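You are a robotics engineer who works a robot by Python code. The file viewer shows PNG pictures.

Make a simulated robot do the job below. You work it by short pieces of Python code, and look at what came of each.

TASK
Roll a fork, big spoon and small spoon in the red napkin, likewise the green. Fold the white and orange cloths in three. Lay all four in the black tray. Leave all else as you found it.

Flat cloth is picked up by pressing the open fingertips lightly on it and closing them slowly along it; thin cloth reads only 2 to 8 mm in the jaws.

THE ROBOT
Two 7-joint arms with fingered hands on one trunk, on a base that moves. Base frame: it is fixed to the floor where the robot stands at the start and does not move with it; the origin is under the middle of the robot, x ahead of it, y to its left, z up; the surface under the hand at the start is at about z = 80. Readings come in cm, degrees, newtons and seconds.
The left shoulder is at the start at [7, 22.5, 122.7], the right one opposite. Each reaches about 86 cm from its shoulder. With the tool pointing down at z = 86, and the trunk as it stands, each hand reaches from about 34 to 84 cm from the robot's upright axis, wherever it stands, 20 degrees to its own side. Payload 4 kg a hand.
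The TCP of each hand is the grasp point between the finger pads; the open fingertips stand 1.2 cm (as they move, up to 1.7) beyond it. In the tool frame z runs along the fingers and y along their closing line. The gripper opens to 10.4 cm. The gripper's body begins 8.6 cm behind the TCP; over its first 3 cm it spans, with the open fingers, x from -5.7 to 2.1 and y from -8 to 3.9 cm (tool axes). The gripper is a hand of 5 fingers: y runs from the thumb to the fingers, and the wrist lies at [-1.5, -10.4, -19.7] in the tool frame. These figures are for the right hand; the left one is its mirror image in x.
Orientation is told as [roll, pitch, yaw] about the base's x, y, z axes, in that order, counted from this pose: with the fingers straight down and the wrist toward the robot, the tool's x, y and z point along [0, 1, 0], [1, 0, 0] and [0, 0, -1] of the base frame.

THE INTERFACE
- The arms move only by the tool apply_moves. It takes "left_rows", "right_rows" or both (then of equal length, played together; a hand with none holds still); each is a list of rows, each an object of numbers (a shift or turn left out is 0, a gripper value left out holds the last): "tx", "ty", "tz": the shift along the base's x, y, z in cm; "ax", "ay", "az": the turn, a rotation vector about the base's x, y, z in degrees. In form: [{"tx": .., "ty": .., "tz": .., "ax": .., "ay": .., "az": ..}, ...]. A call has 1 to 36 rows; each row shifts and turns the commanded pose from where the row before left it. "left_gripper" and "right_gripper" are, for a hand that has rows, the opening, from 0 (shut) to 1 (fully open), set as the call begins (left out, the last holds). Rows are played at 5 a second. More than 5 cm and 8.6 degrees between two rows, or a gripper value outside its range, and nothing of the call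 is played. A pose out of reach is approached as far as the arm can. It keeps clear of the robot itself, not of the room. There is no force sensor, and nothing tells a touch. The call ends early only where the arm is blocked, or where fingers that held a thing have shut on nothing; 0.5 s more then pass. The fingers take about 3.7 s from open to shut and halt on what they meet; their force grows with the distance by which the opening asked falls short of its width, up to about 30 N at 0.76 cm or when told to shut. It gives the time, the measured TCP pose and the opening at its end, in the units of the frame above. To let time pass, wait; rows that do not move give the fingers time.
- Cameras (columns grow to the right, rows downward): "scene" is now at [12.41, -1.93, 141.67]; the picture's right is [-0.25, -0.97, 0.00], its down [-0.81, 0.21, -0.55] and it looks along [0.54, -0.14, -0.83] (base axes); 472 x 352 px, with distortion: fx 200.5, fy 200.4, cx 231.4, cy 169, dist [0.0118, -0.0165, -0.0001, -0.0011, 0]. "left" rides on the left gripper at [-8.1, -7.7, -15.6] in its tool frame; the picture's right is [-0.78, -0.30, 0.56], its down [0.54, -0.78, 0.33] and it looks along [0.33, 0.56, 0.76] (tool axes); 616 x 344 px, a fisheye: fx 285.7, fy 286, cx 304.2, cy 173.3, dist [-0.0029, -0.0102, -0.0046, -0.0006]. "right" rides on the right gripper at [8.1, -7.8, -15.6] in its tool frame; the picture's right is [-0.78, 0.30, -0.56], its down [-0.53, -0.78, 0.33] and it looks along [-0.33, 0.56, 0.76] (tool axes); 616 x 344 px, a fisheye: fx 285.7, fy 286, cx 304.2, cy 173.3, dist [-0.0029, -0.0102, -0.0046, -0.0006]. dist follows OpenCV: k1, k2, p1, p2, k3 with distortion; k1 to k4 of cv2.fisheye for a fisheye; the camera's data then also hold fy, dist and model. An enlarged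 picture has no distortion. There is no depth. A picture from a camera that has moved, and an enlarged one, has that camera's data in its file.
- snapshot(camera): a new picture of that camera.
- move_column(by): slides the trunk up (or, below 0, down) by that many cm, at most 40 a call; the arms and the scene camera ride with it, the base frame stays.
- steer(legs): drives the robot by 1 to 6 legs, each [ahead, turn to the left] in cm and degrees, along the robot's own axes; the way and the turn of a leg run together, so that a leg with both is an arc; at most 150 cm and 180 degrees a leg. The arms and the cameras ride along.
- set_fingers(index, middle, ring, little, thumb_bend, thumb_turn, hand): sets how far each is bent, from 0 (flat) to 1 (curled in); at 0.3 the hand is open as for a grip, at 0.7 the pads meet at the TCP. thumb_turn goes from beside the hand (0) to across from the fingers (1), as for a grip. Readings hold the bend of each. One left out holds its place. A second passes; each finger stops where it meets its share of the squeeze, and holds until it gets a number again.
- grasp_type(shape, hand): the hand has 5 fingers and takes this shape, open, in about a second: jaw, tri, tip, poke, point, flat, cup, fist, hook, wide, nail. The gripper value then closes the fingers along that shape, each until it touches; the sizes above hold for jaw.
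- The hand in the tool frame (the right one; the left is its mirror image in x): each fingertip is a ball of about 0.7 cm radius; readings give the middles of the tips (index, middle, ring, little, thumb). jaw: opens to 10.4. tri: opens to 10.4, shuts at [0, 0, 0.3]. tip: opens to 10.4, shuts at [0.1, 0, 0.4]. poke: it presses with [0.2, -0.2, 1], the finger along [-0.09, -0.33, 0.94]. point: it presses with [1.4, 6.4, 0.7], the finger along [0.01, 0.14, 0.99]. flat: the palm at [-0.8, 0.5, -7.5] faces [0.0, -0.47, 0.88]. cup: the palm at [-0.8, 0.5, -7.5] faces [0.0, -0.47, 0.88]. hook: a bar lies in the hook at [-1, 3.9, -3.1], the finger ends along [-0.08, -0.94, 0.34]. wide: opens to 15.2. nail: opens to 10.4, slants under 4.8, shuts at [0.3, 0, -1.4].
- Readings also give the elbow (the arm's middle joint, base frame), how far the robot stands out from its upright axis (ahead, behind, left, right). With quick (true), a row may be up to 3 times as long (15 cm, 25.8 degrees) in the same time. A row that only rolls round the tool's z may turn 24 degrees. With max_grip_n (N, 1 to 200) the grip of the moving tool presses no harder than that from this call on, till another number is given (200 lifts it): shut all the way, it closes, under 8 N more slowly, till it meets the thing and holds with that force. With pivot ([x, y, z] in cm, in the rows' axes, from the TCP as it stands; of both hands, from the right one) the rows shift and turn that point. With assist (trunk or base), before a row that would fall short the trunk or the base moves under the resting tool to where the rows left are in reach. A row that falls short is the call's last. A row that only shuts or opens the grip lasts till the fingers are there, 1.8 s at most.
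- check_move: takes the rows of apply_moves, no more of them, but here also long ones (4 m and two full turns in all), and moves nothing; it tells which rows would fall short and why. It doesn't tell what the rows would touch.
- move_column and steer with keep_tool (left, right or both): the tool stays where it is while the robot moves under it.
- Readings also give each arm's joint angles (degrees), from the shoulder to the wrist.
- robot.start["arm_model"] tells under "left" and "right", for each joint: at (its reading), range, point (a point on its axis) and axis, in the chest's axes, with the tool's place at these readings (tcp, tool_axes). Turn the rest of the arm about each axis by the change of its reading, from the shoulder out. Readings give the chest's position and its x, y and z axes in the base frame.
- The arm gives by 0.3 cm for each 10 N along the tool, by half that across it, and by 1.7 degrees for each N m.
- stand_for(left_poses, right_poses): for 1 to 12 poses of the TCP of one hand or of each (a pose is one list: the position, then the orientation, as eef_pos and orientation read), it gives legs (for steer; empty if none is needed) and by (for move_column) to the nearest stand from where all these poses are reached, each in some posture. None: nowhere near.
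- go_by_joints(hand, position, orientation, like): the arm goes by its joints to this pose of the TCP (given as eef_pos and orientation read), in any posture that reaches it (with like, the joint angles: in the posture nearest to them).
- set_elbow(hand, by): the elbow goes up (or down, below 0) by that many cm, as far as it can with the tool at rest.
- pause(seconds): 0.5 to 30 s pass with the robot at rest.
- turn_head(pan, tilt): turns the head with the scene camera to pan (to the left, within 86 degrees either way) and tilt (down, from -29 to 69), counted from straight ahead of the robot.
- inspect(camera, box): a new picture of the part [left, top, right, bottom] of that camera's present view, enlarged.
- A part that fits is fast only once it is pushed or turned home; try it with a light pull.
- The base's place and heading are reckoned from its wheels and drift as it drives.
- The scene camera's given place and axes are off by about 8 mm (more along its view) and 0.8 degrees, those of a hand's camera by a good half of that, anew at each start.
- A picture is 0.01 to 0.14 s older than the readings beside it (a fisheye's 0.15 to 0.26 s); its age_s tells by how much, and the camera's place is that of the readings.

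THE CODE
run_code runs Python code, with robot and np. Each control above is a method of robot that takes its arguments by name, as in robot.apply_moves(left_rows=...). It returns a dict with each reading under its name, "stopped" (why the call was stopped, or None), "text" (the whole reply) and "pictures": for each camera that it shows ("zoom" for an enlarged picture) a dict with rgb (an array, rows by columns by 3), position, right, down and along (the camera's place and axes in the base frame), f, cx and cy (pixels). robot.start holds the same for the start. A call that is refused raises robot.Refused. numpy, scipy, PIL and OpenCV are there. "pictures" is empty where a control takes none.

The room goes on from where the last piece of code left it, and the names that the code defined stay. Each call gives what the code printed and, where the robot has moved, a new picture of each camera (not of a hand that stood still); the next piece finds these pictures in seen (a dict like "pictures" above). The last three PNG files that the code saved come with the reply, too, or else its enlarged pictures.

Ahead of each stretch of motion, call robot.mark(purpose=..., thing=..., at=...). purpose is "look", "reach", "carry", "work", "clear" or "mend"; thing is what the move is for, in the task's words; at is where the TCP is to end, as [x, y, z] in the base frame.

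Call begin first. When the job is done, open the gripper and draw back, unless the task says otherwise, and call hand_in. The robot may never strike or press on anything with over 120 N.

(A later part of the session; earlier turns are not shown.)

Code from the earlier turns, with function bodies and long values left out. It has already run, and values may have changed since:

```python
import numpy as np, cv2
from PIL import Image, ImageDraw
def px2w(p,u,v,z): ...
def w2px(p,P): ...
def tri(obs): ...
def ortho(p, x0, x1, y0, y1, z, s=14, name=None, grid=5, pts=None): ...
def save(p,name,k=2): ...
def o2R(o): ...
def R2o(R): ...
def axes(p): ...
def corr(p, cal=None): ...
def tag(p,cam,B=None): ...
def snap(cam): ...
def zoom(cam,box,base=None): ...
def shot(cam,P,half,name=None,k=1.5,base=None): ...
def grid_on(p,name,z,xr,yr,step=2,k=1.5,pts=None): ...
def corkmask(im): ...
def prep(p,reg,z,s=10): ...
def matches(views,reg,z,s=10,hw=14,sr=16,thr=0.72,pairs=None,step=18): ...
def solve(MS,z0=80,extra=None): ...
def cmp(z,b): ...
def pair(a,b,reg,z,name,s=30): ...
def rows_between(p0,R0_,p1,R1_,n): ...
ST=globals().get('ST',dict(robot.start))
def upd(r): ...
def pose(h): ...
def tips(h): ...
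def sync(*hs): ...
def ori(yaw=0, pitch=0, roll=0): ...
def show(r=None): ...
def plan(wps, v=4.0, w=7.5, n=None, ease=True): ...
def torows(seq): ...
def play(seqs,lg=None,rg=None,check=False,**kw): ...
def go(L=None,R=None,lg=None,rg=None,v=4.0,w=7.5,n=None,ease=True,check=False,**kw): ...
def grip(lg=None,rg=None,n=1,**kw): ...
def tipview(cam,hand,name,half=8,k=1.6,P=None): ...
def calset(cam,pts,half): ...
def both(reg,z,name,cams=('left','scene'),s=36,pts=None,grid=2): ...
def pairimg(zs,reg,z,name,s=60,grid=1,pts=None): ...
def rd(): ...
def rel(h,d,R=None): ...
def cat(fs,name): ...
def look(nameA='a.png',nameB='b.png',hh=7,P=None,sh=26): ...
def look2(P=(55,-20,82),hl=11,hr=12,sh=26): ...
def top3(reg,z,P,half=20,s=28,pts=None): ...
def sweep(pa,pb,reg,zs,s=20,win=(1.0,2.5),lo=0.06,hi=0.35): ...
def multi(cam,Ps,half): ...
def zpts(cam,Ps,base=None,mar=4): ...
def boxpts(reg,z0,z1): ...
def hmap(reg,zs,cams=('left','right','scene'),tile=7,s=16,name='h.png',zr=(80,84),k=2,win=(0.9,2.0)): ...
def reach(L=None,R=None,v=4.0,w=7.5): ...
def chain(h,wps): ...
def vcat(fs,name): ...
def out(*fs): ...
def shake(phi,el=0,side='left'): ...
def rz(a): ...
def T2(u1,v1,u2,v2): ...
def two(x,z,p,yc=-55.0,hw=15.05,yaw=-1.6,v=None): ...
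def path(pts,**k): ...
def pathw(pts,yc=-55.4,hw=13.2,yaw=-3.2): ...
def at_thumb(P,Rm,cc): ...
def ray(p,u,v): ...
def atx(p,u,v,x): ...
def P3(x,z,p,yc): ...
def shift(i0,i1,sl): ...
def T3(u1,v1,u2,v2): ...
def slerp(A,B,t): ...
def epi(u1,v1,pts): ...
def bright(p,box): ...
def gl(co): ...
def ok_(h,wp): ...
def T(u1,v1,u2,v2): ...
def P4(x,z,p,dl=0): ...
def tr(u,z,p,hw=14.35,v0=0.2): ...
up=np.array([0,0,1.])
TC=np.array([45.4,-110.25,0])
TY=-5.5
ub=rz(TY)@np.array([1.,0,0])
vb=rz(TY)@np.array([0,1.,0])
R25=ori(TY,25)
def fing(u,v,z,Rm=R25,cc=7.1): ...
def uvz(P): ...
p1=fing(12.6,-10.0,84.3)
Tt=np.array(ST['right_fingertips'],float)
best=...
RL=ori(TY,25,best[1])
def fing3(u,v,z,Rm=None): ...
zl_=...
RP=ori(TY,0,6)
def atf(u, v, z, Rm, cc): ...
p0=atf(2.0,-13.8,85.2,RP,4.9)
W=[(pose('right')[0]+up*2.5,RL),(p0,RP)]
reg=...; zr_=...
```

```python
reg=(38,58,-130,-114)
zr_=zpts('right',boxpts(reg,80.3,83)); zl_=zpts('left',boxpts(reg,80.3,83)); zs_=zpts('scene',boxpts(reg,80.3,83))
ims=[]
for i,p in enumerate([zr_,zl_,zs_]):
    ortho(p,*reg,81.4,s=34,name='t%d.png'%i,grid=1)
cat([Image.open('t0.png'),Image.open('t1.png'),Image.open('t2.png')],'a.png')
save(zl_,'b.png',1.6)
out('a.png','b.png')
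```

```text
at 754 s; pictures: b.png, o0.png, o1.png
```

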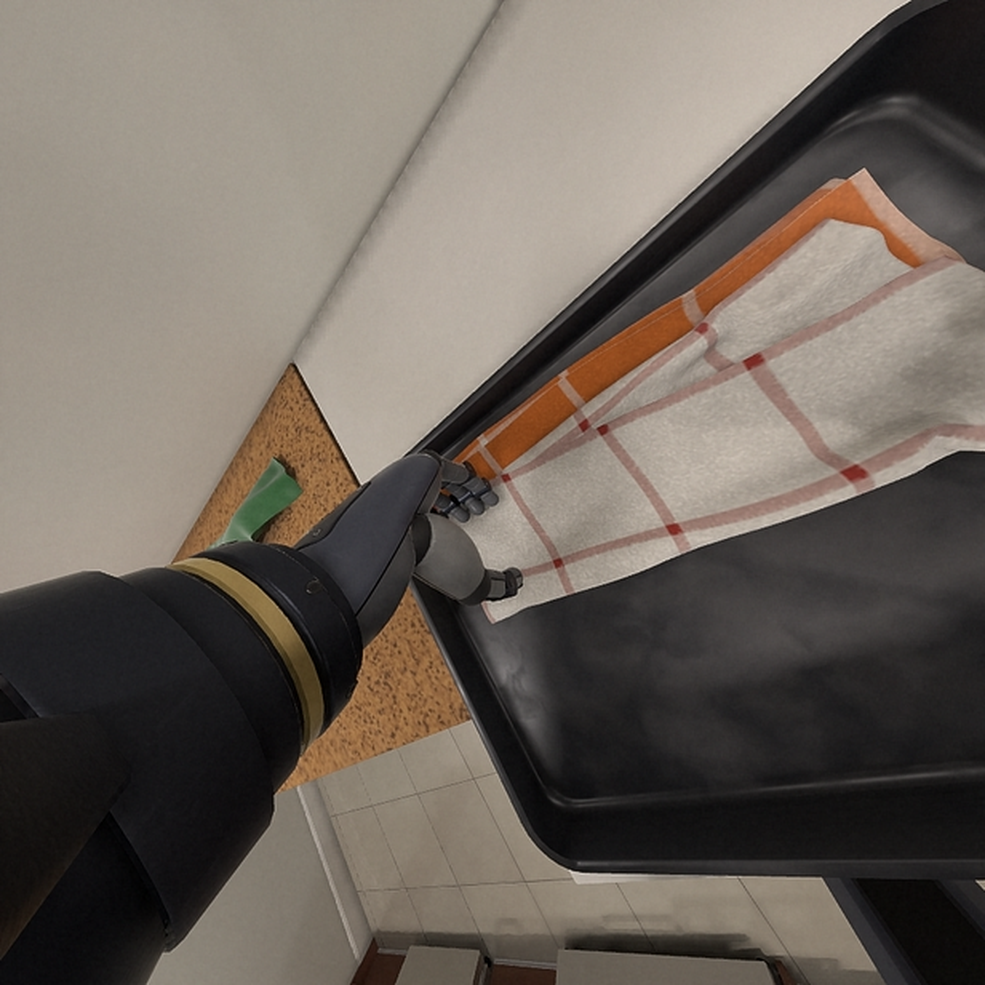

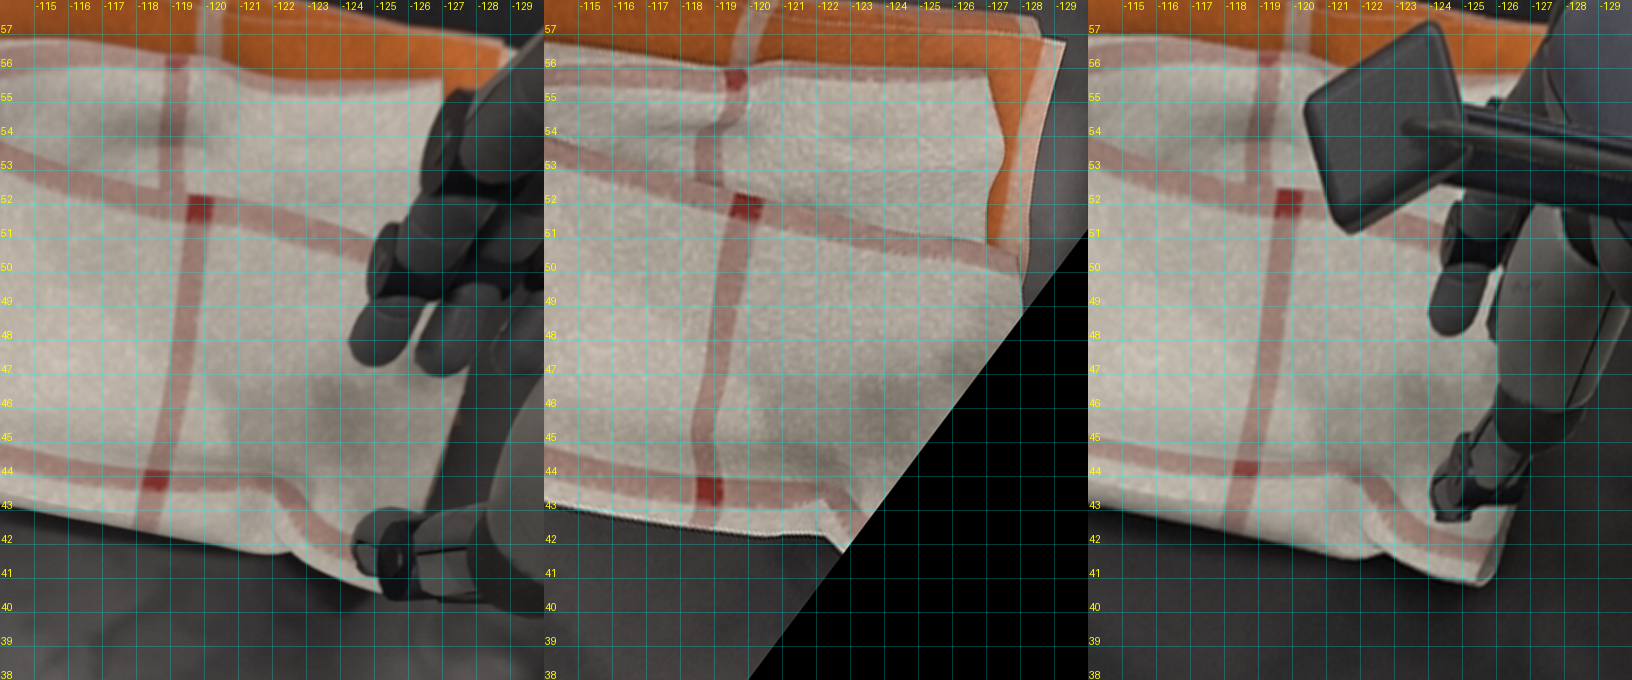

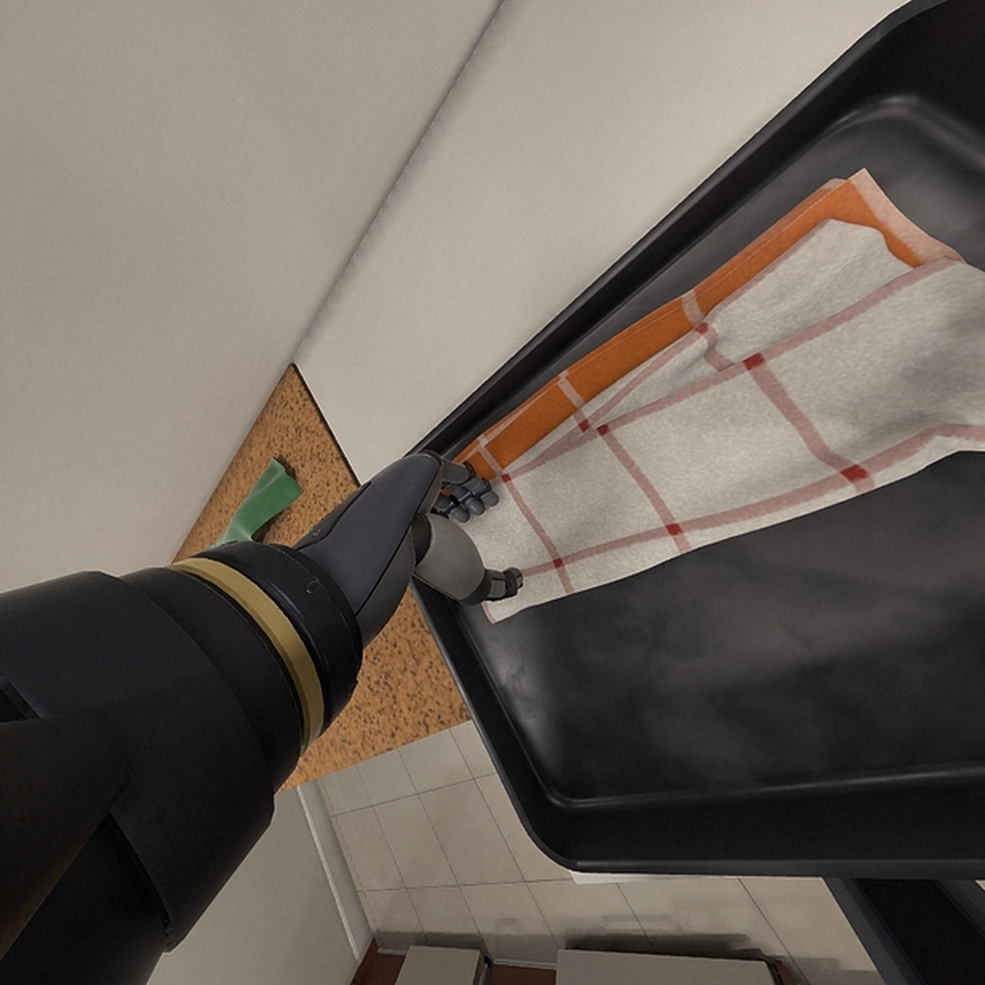

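```python
RP=ori(TY,3.5,6)
pA=atf(2.0,-14.2,81.38,RP,4.9)
robot.mark(purpose='mend',thing='white cloth',at=[float(x) for x in pA])
go(R=[(pA+up*1.2,RP),(pA,RP,0.6)],v=2)
print(uvz(tips('right')).round(2))
pB=atf(2.05,-14.2,81.42,RP,3.1)
go(R=[(pB,RP)],rg=0.16,n=3,ease=False,max_grip_n=12)
rd();print(uvz(tips('right')).round(2)); print(ST['right_fingertips'])
a=shot('right',pose('right')[0]+[0,1,-0.5],7,'a.png',1.6)
b=shot('scene',pose('right')[0]+[0,2,-0.5],9,'b.png',2)
out('a.png','b.png')
```

```text
[[  1.96 -13.71  81.64]
 [  1.94 -15.3   81.39]
 [  1.9  -17.01  81.64]
 [  2.26 -18.74  82.63]
 [ -2.98 -14.24  81.88]]
[[  1.37 -13.75  81.76]
 [  1.81 -15.3   81.49]
 [  1.55 -17.1   81.67]
 [  1.78 -18.49  82.62]
 [ -0.62 -14.13  81.94]]
[[0.5, 0.95, 0.21], [-1.07, 1.4, 0.28], [-2.84, 1.13, -0.07], [-4.12, 1.29, -1.18], [0.14, -1.05, 0.11]]
at 757 s; pictures: scene, right, b.png, o0.png, o1.png
```

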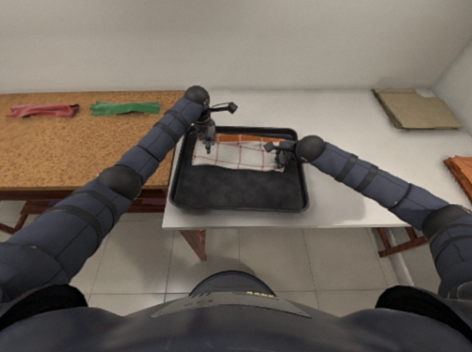

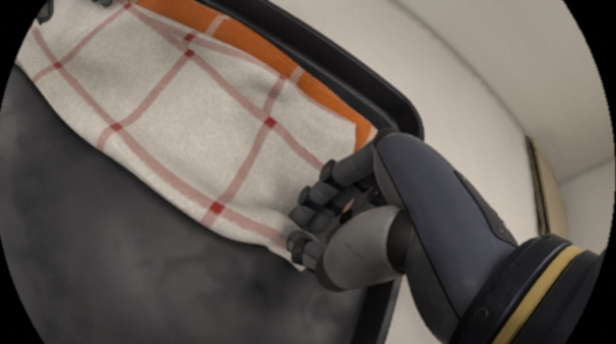

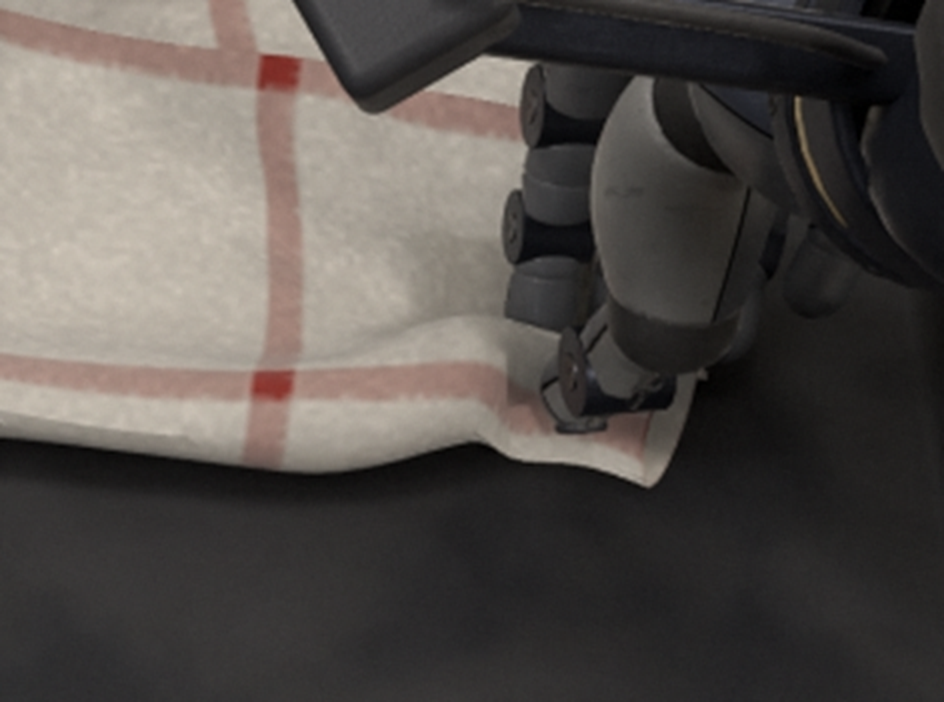

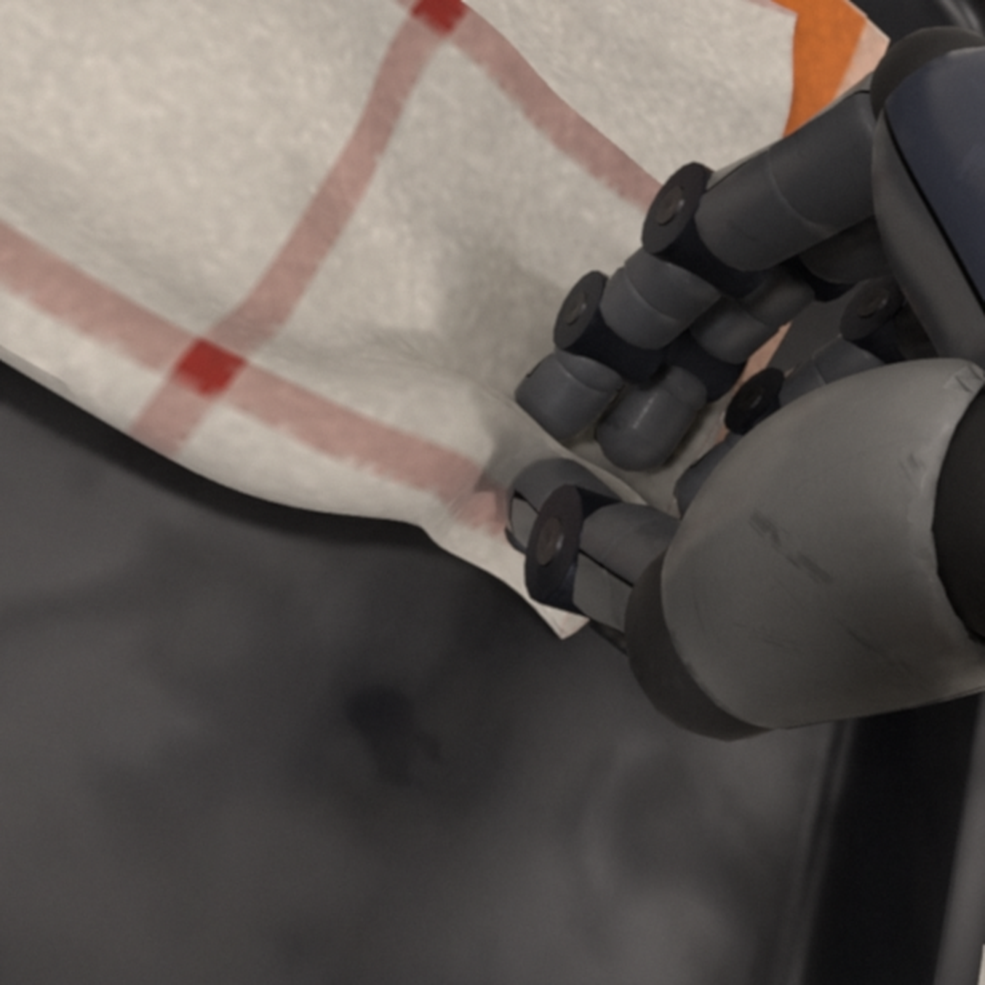

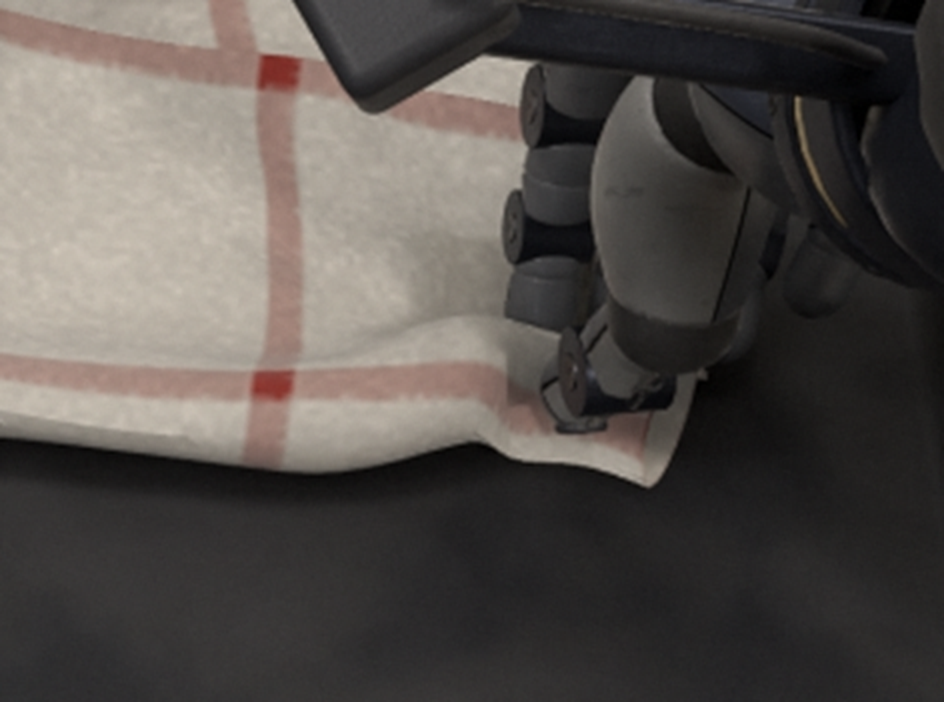

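```python
pC=pose('right')[0]+ub*0.3
go(R=[(pC,RP)],rg=0.0,n=3,ease=False,max_grip_n=14)
grip(rg=0.0,n=1)
print(ST['right_fingertips'],ST['right_gripper_width'])
pD=pC+up*2.6+ub*1.2
robot.mark(purpose='mend',thing='white cloth',at=[float(x) for x in pD])
go(R=[(pD,RP,0.8)],v=1)
rd();print(uvz(tips('right')).round(2)); print(ST['right_fingertips'])
a=shot('right',pose('right')[0]+[0,1,-1.5],8,'a.png',1.6)
b=shot('scene',pose('right')[0]+[2,3,-1.5],11,'b.png',2)
zl_=zpts('left',boxpts((42,58,-129,-114),80.3,84)); save(zl_,'c.png',1.6)
out('a.png','b.png','c.png')
```

```text
[[0.56, 0.78, 0.35], [-1.13, 0.78, 0.41], [-2.87, 0.18, -0.01], [-4.22, 0.39, -1.23], [0.05, -0.77, 0.22]] 0.19
[[  2.62 -13.74  84.19]
 [  2.54 -15.42  83.96]
 [  1.94 -17.18  84.26]
 [  2.19 -18.73  85.22]
 [  1.08 -14.27  84.35]]
[[0.56, 0.78, 0.35], [-1.13, 0.71, 0.4], [-2.85, 0.09, -0.05], [-4.29, 0.28, -1.19], [0.05, -0.77, 0.22]]
at 761 s; pictures: scene, right, o0.png, o1.png, o2.png
```

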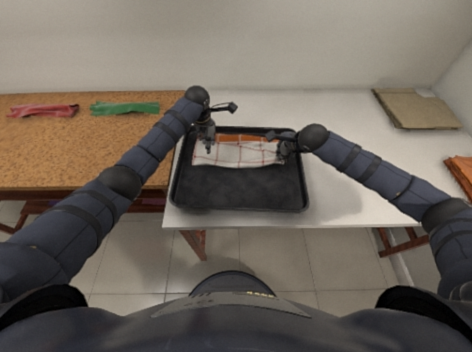

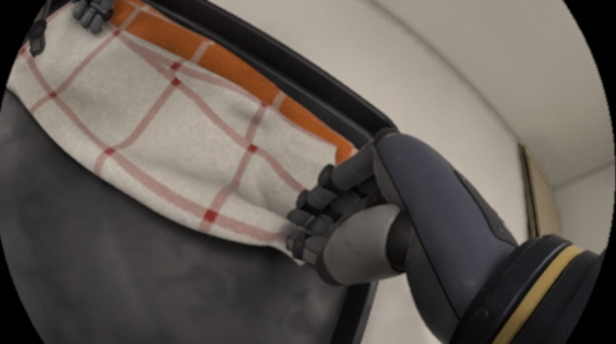

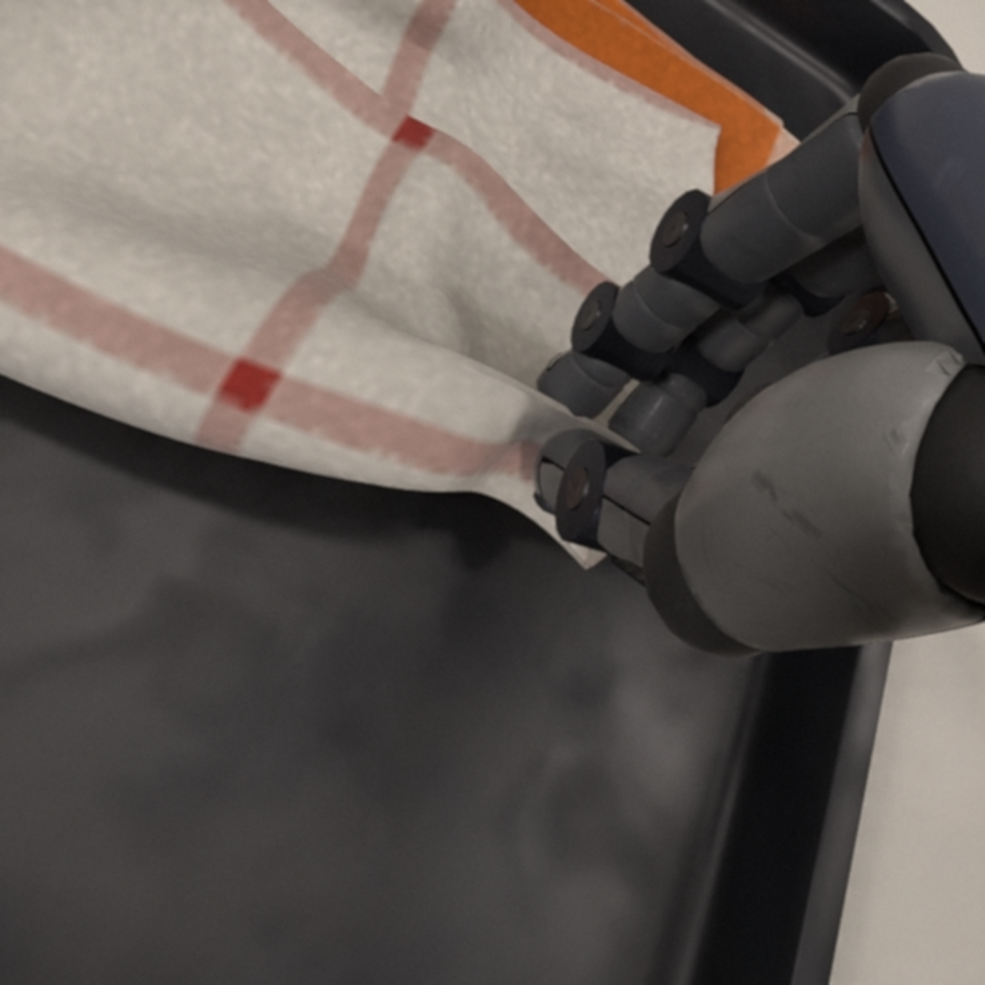

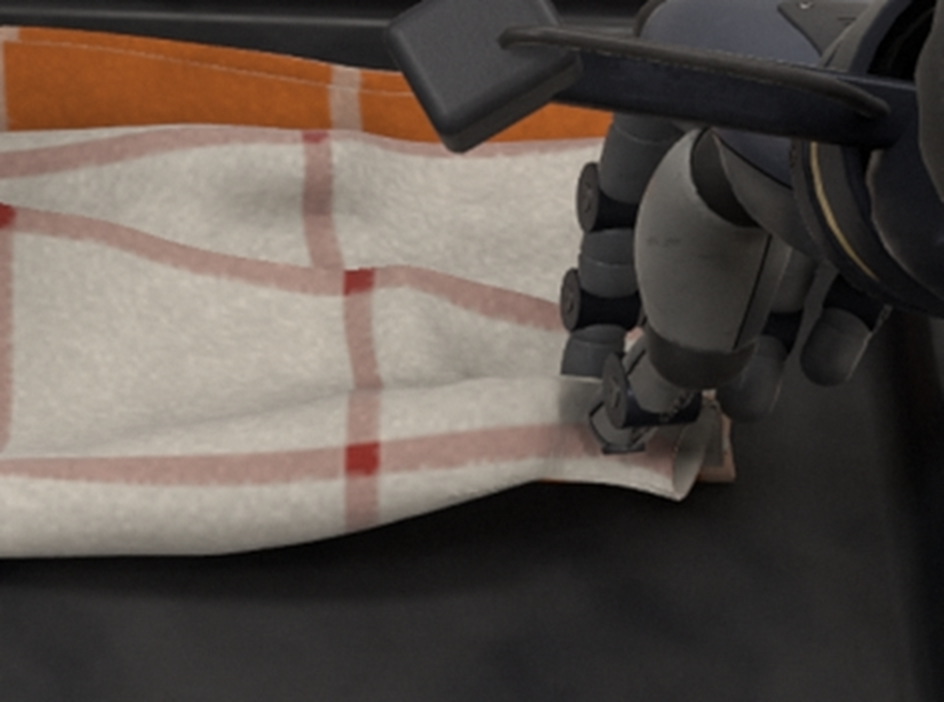

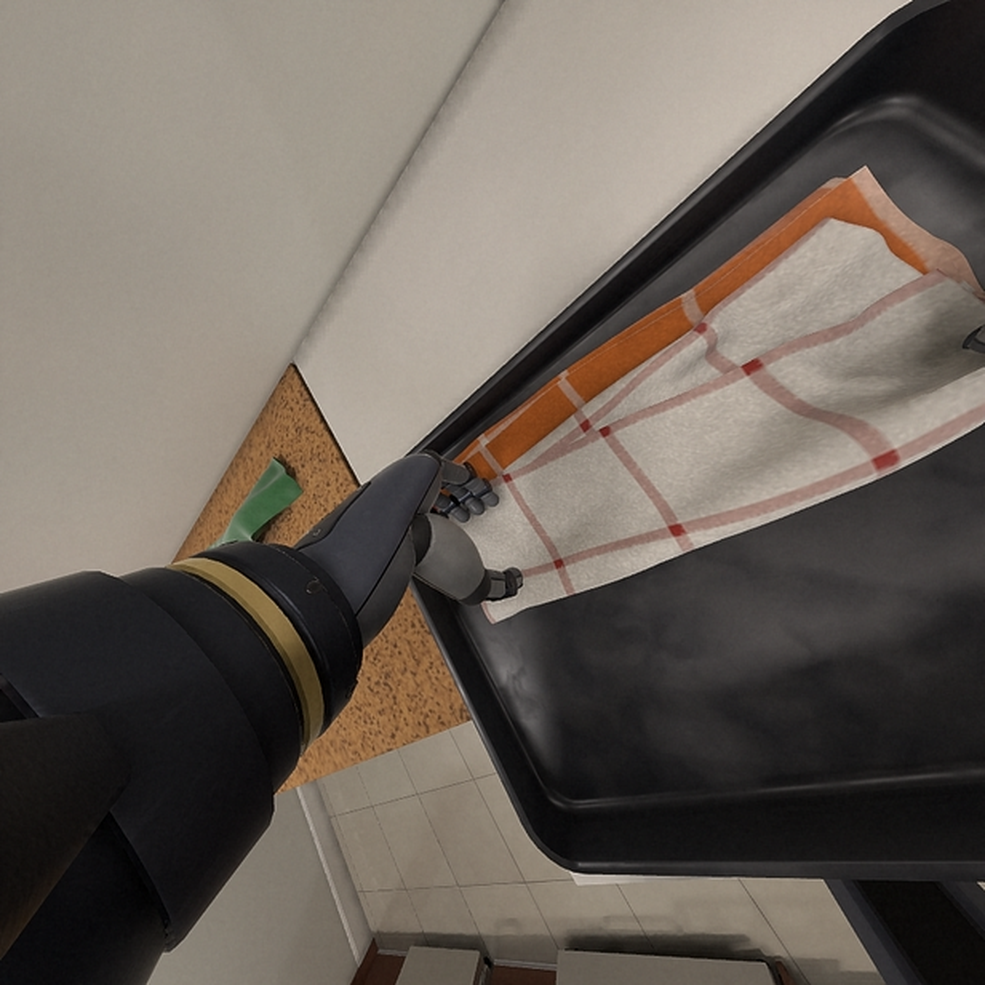

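```python
def T_(u,v,z): return TC+u*ub+v*vb+z*up
RQ=ori(TY,-35,3)
W=[(T_(3.2,-14.0,87.3),ori(TY,-14,4)),(T_(7.0,-13.6,87.6),RQ)]
if reach(R=W,v=1.2,w=6):
    robot.mark(purpose='mend',thing='white cloth',at=[float(x) for x in W[-1][0]])
    go(R=W,v=1.2,w=6)
    rd();print(uvz(tips('right')).round(2)); print(ST['right_fingertips'])
    a=shot('right',pose('right')[0]+[0,3,-2.5],10,'a.png',1.6)
    b=shot('scene',pose('right')[0]+[0,6,-4],14,'b.png',2)
    zl_=zpts('left',boxpts((46,59,-130,-114),80.3,88)); save(zl_,'c.png',1.6)
    out('a.png','b.png','c.png')
```

```text
8 rows ok
[[  7.77 -13.04  87.8 ]
 [  7.76 -14.75  87.64]
 [  7.05 -16.49  87.57]
 [  6.59 -17.99  88.55]
 [  6.41 -13.58  87.05]]
[[0.58, 0.81, 0.37], [-1.13, 0.71, 0.4], [-2.85, 0.09, -0.05], [-4.29, 0.28, -1.19], [0.05, -0.73, 0.17]]
at 763 s; pictures: scene, right, o0.png, o1.png, o2.png
```

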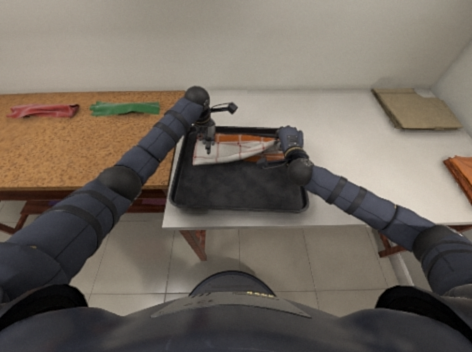

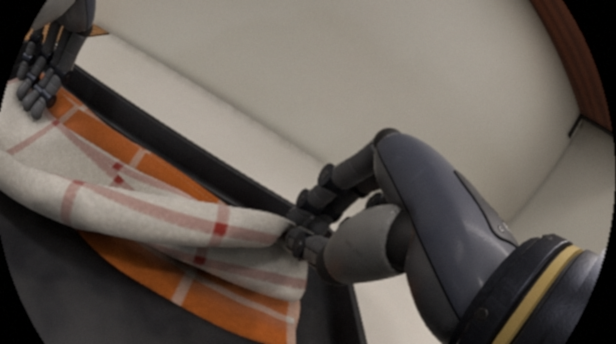

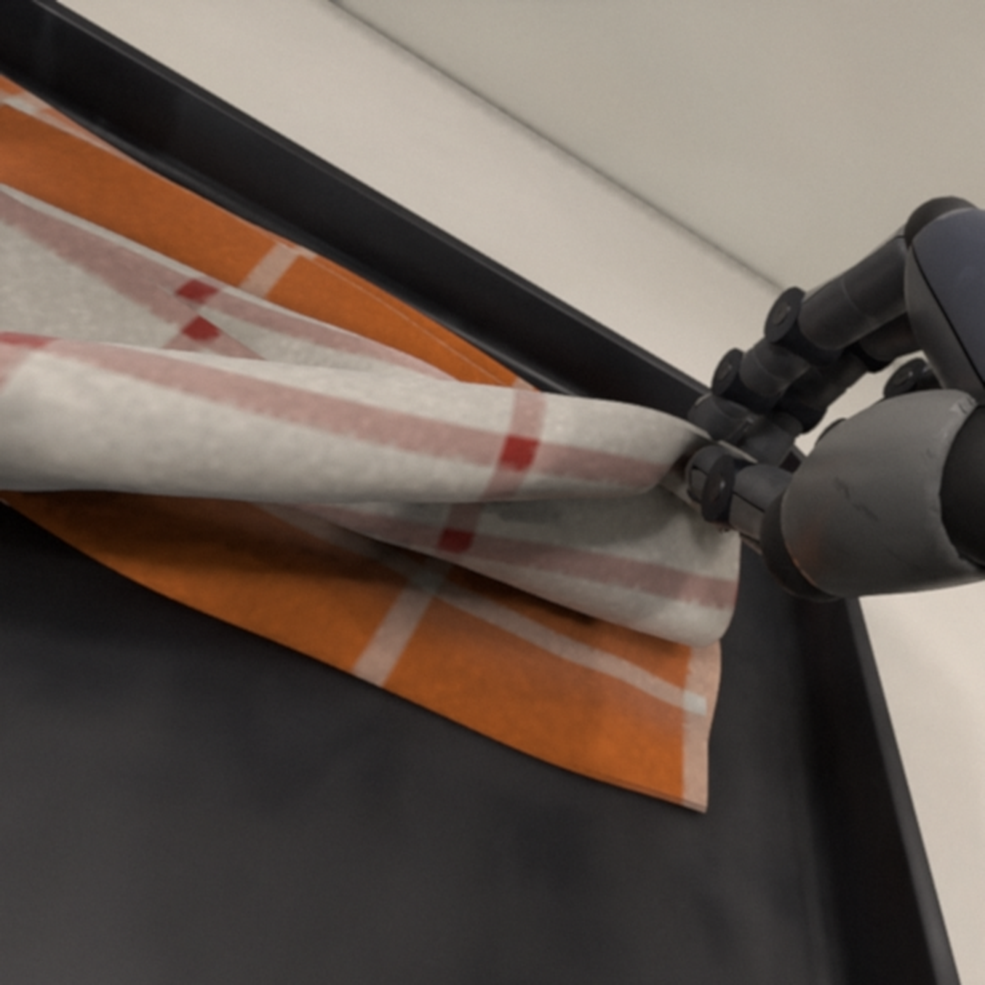

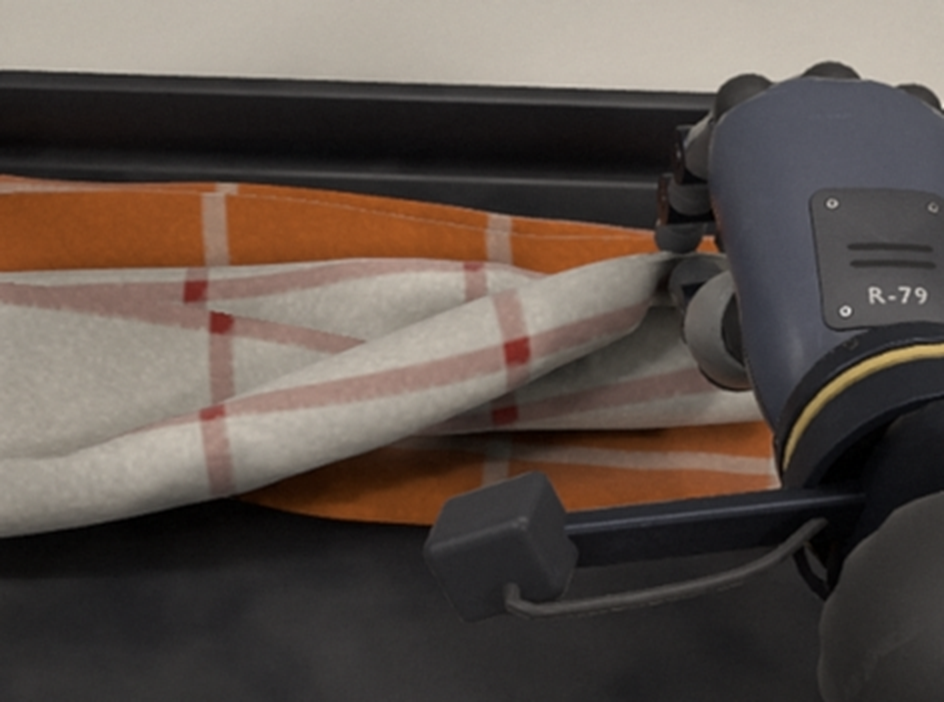

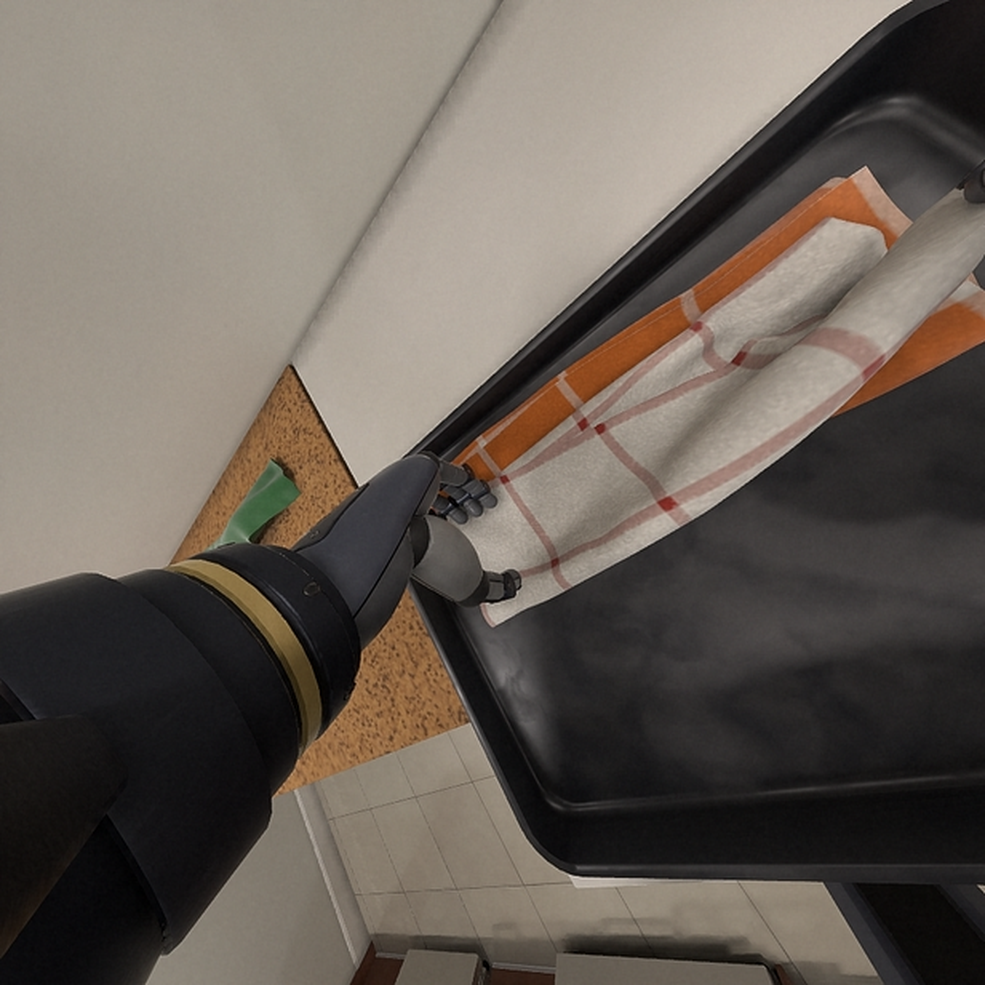

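```python
zl_=snap('left'); save(zl_,'a.png',2.4)
print(w2px(zl_,np.array([T_(7,-14,87),T_(7,-17,82),T_(11,-17,82)])))
ar=shot('right',pose('right')[0]+[0,3,-2.5],10)
bs=shot('scene',pose('right')[0]+[0,6,-4],14)
for nm,(r_,s_) in {'c1':((518,452),(516,352)),'c2':((456,542),(507,413)),'edge_mid':((198,329),(220,322))}.items():
    r=tri([(ar,r_[0]/1.6,r_[1]/1.6),(bs,s_[0]/2,s_[1]/2)]);print(nm,r, uvz(r[0] if isinstance(r,tuple) else r).round(2))
z2=zoom('left',[440,60,560,200]); save(z2,'b.png',1.6)
z3=shot('right',pose('right')[0]+[0,-1,-2.5],4.5,'c.png',1.6)
out('a.png','b.png','c.png')
```

```text
[[593.88736084   7.48758937]
 [584.7327569   20.99354985]
 [554.30904094 -16.71946882]]
c1 (array([  48.55456981, -118.90571234,   86.76417704]), array([0.01, 0.01])) [ 3.97 -8.31 86.76]
c2 (array([  50.14896931, -119.45814467,   81.97429892]), array([0., 0.])) [ 5.61 -8.71 81.97]
edge_mid (array([  54.71115858, -111.19749965,   81.31086158]), array([0.01, 0.01])) [ 9.360e+00 -5.000e-02  8.131e+01]
at 763 s; pictures: o0.png, o1.png, o2.png
```

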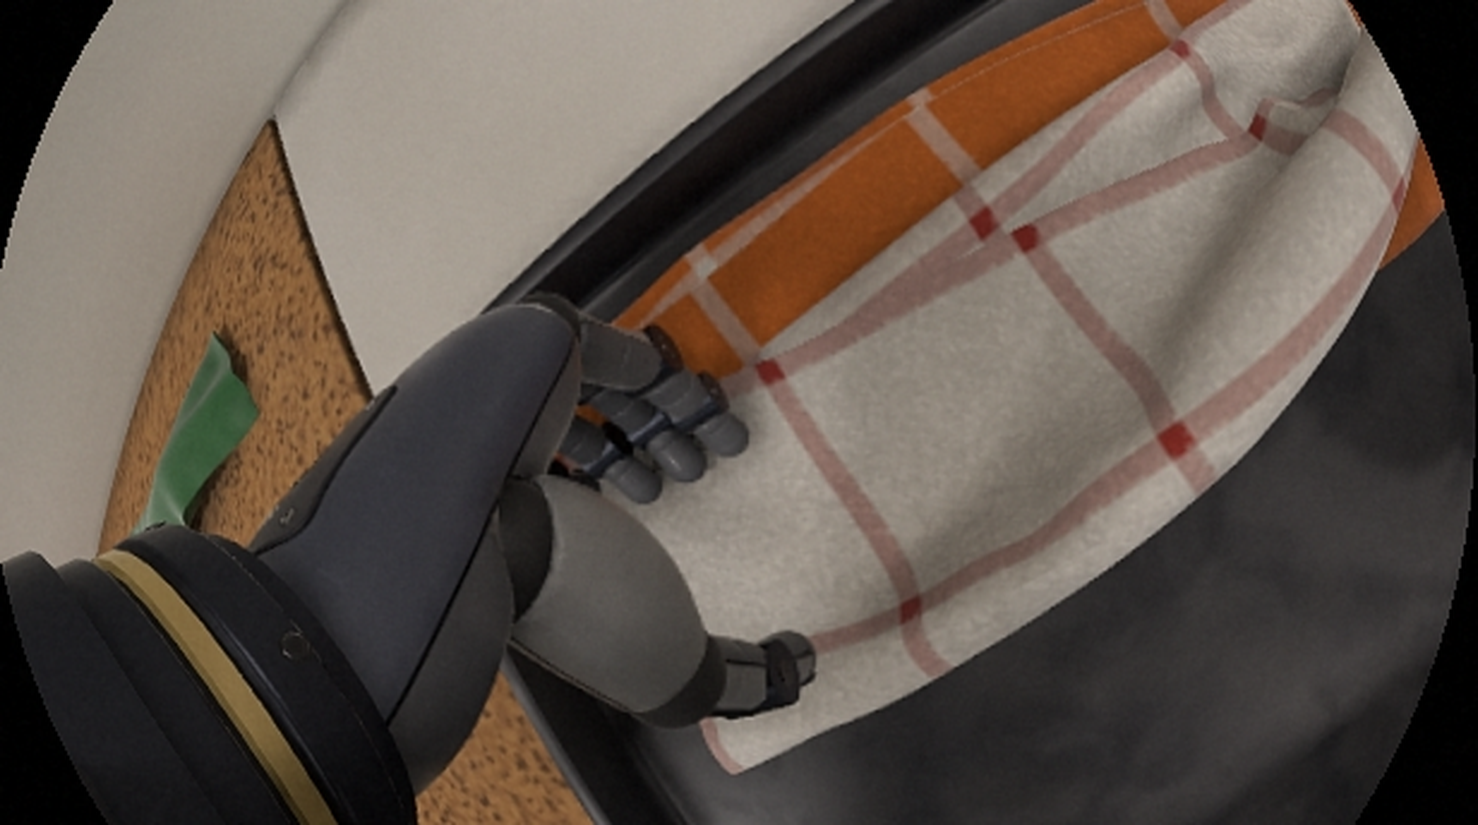

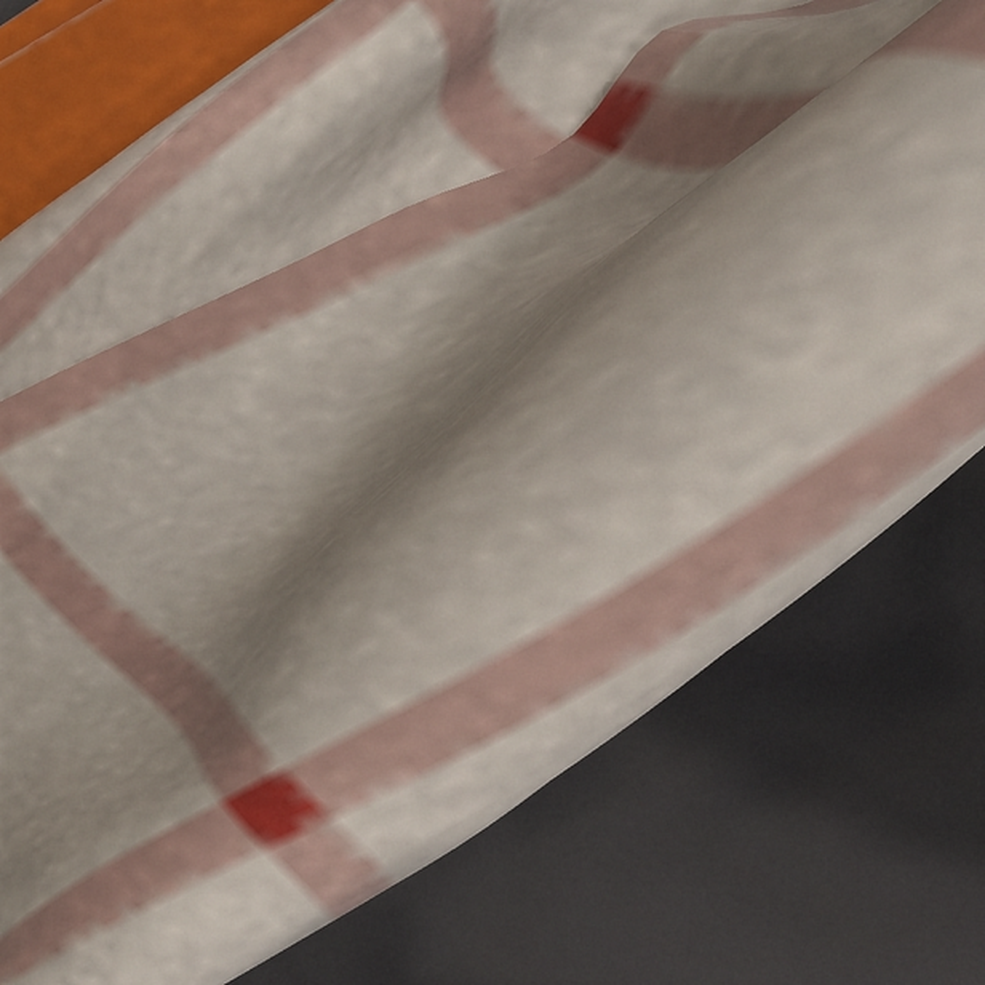

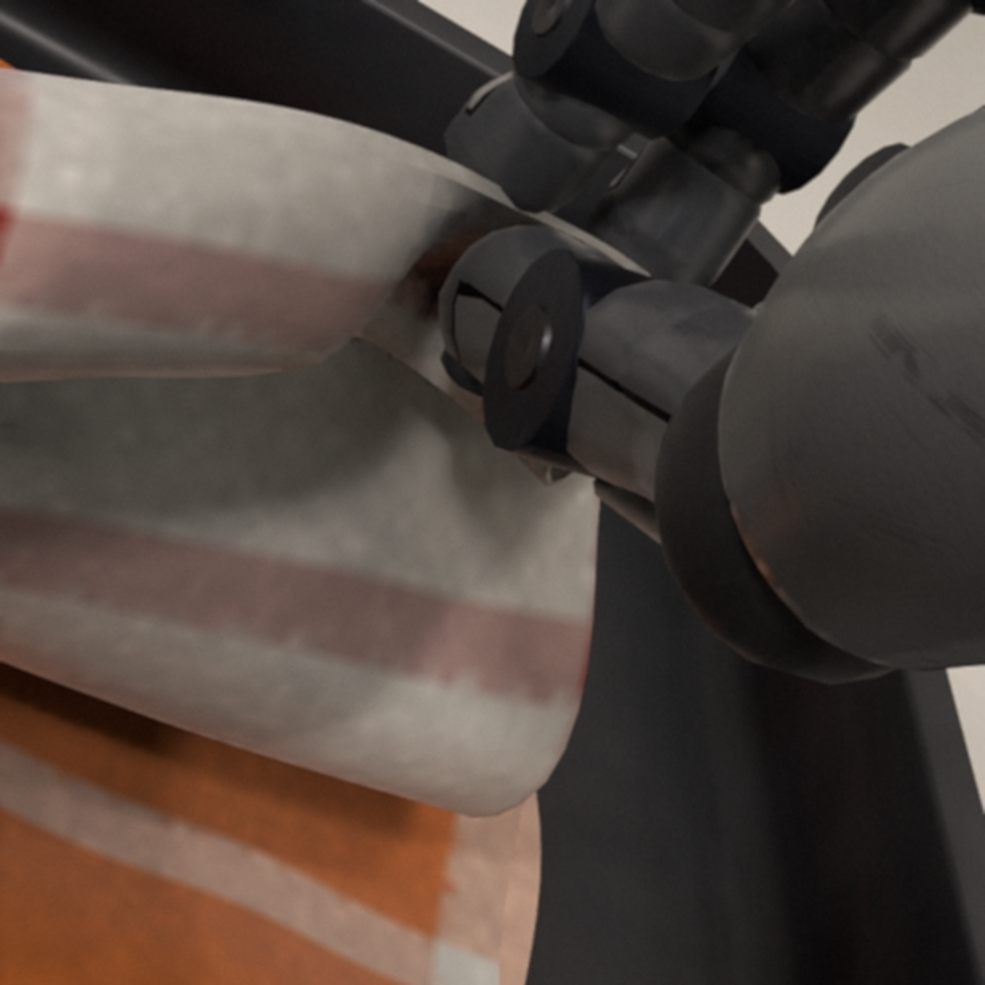

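```python
RQ2=ori(TY-8,-42,3)
W=[(T_(8.6,-13.7,88.6),slerp(RQ,RQ2,0.5)),(T_(11.0,-13.7,88.5),RQ2)]
if reach(R=W,v=1.2,w=6):
    robot.mark(purpose='mend',thing='white cloth',at=[float(x) for x in W[-1][0]])
    go(R=W,v=1.2,w=6)
    rd();print(uvz(tips('right')).round(2)); print(ST['right_fingertips'])
    ar=shot('right',pose('right')[0]+[0,4,-3.5],11,'a.png',1.6)
    bs=shot('scene',pose('right')[0]+[-2,8,-5],17,'b.png',2)
    zl_=snap('left'); save(zl_,'c.png',2.2)
    out('a.png','b.png','c.png')
```

```text
5 rows ok
[[ 11.82 -13.26  88.76]
 [ 11.59 -14.95  88.6 ]
 [ 10.66 -16.58  88.45]
 [  9.9  -17.99  89.36]
 [ 10.5  -13.62  87.86]]
[[0.58, 0.81, 0.37], [-1.13, 0.71, 0.4], [-2.85, 0.09, -0.05], [-4.29, 0.28, -1.19], [0.05, -0.73, 0.17]]
at 765 s; pictures: scene, right, o0.png, o1.png, o2.png
```

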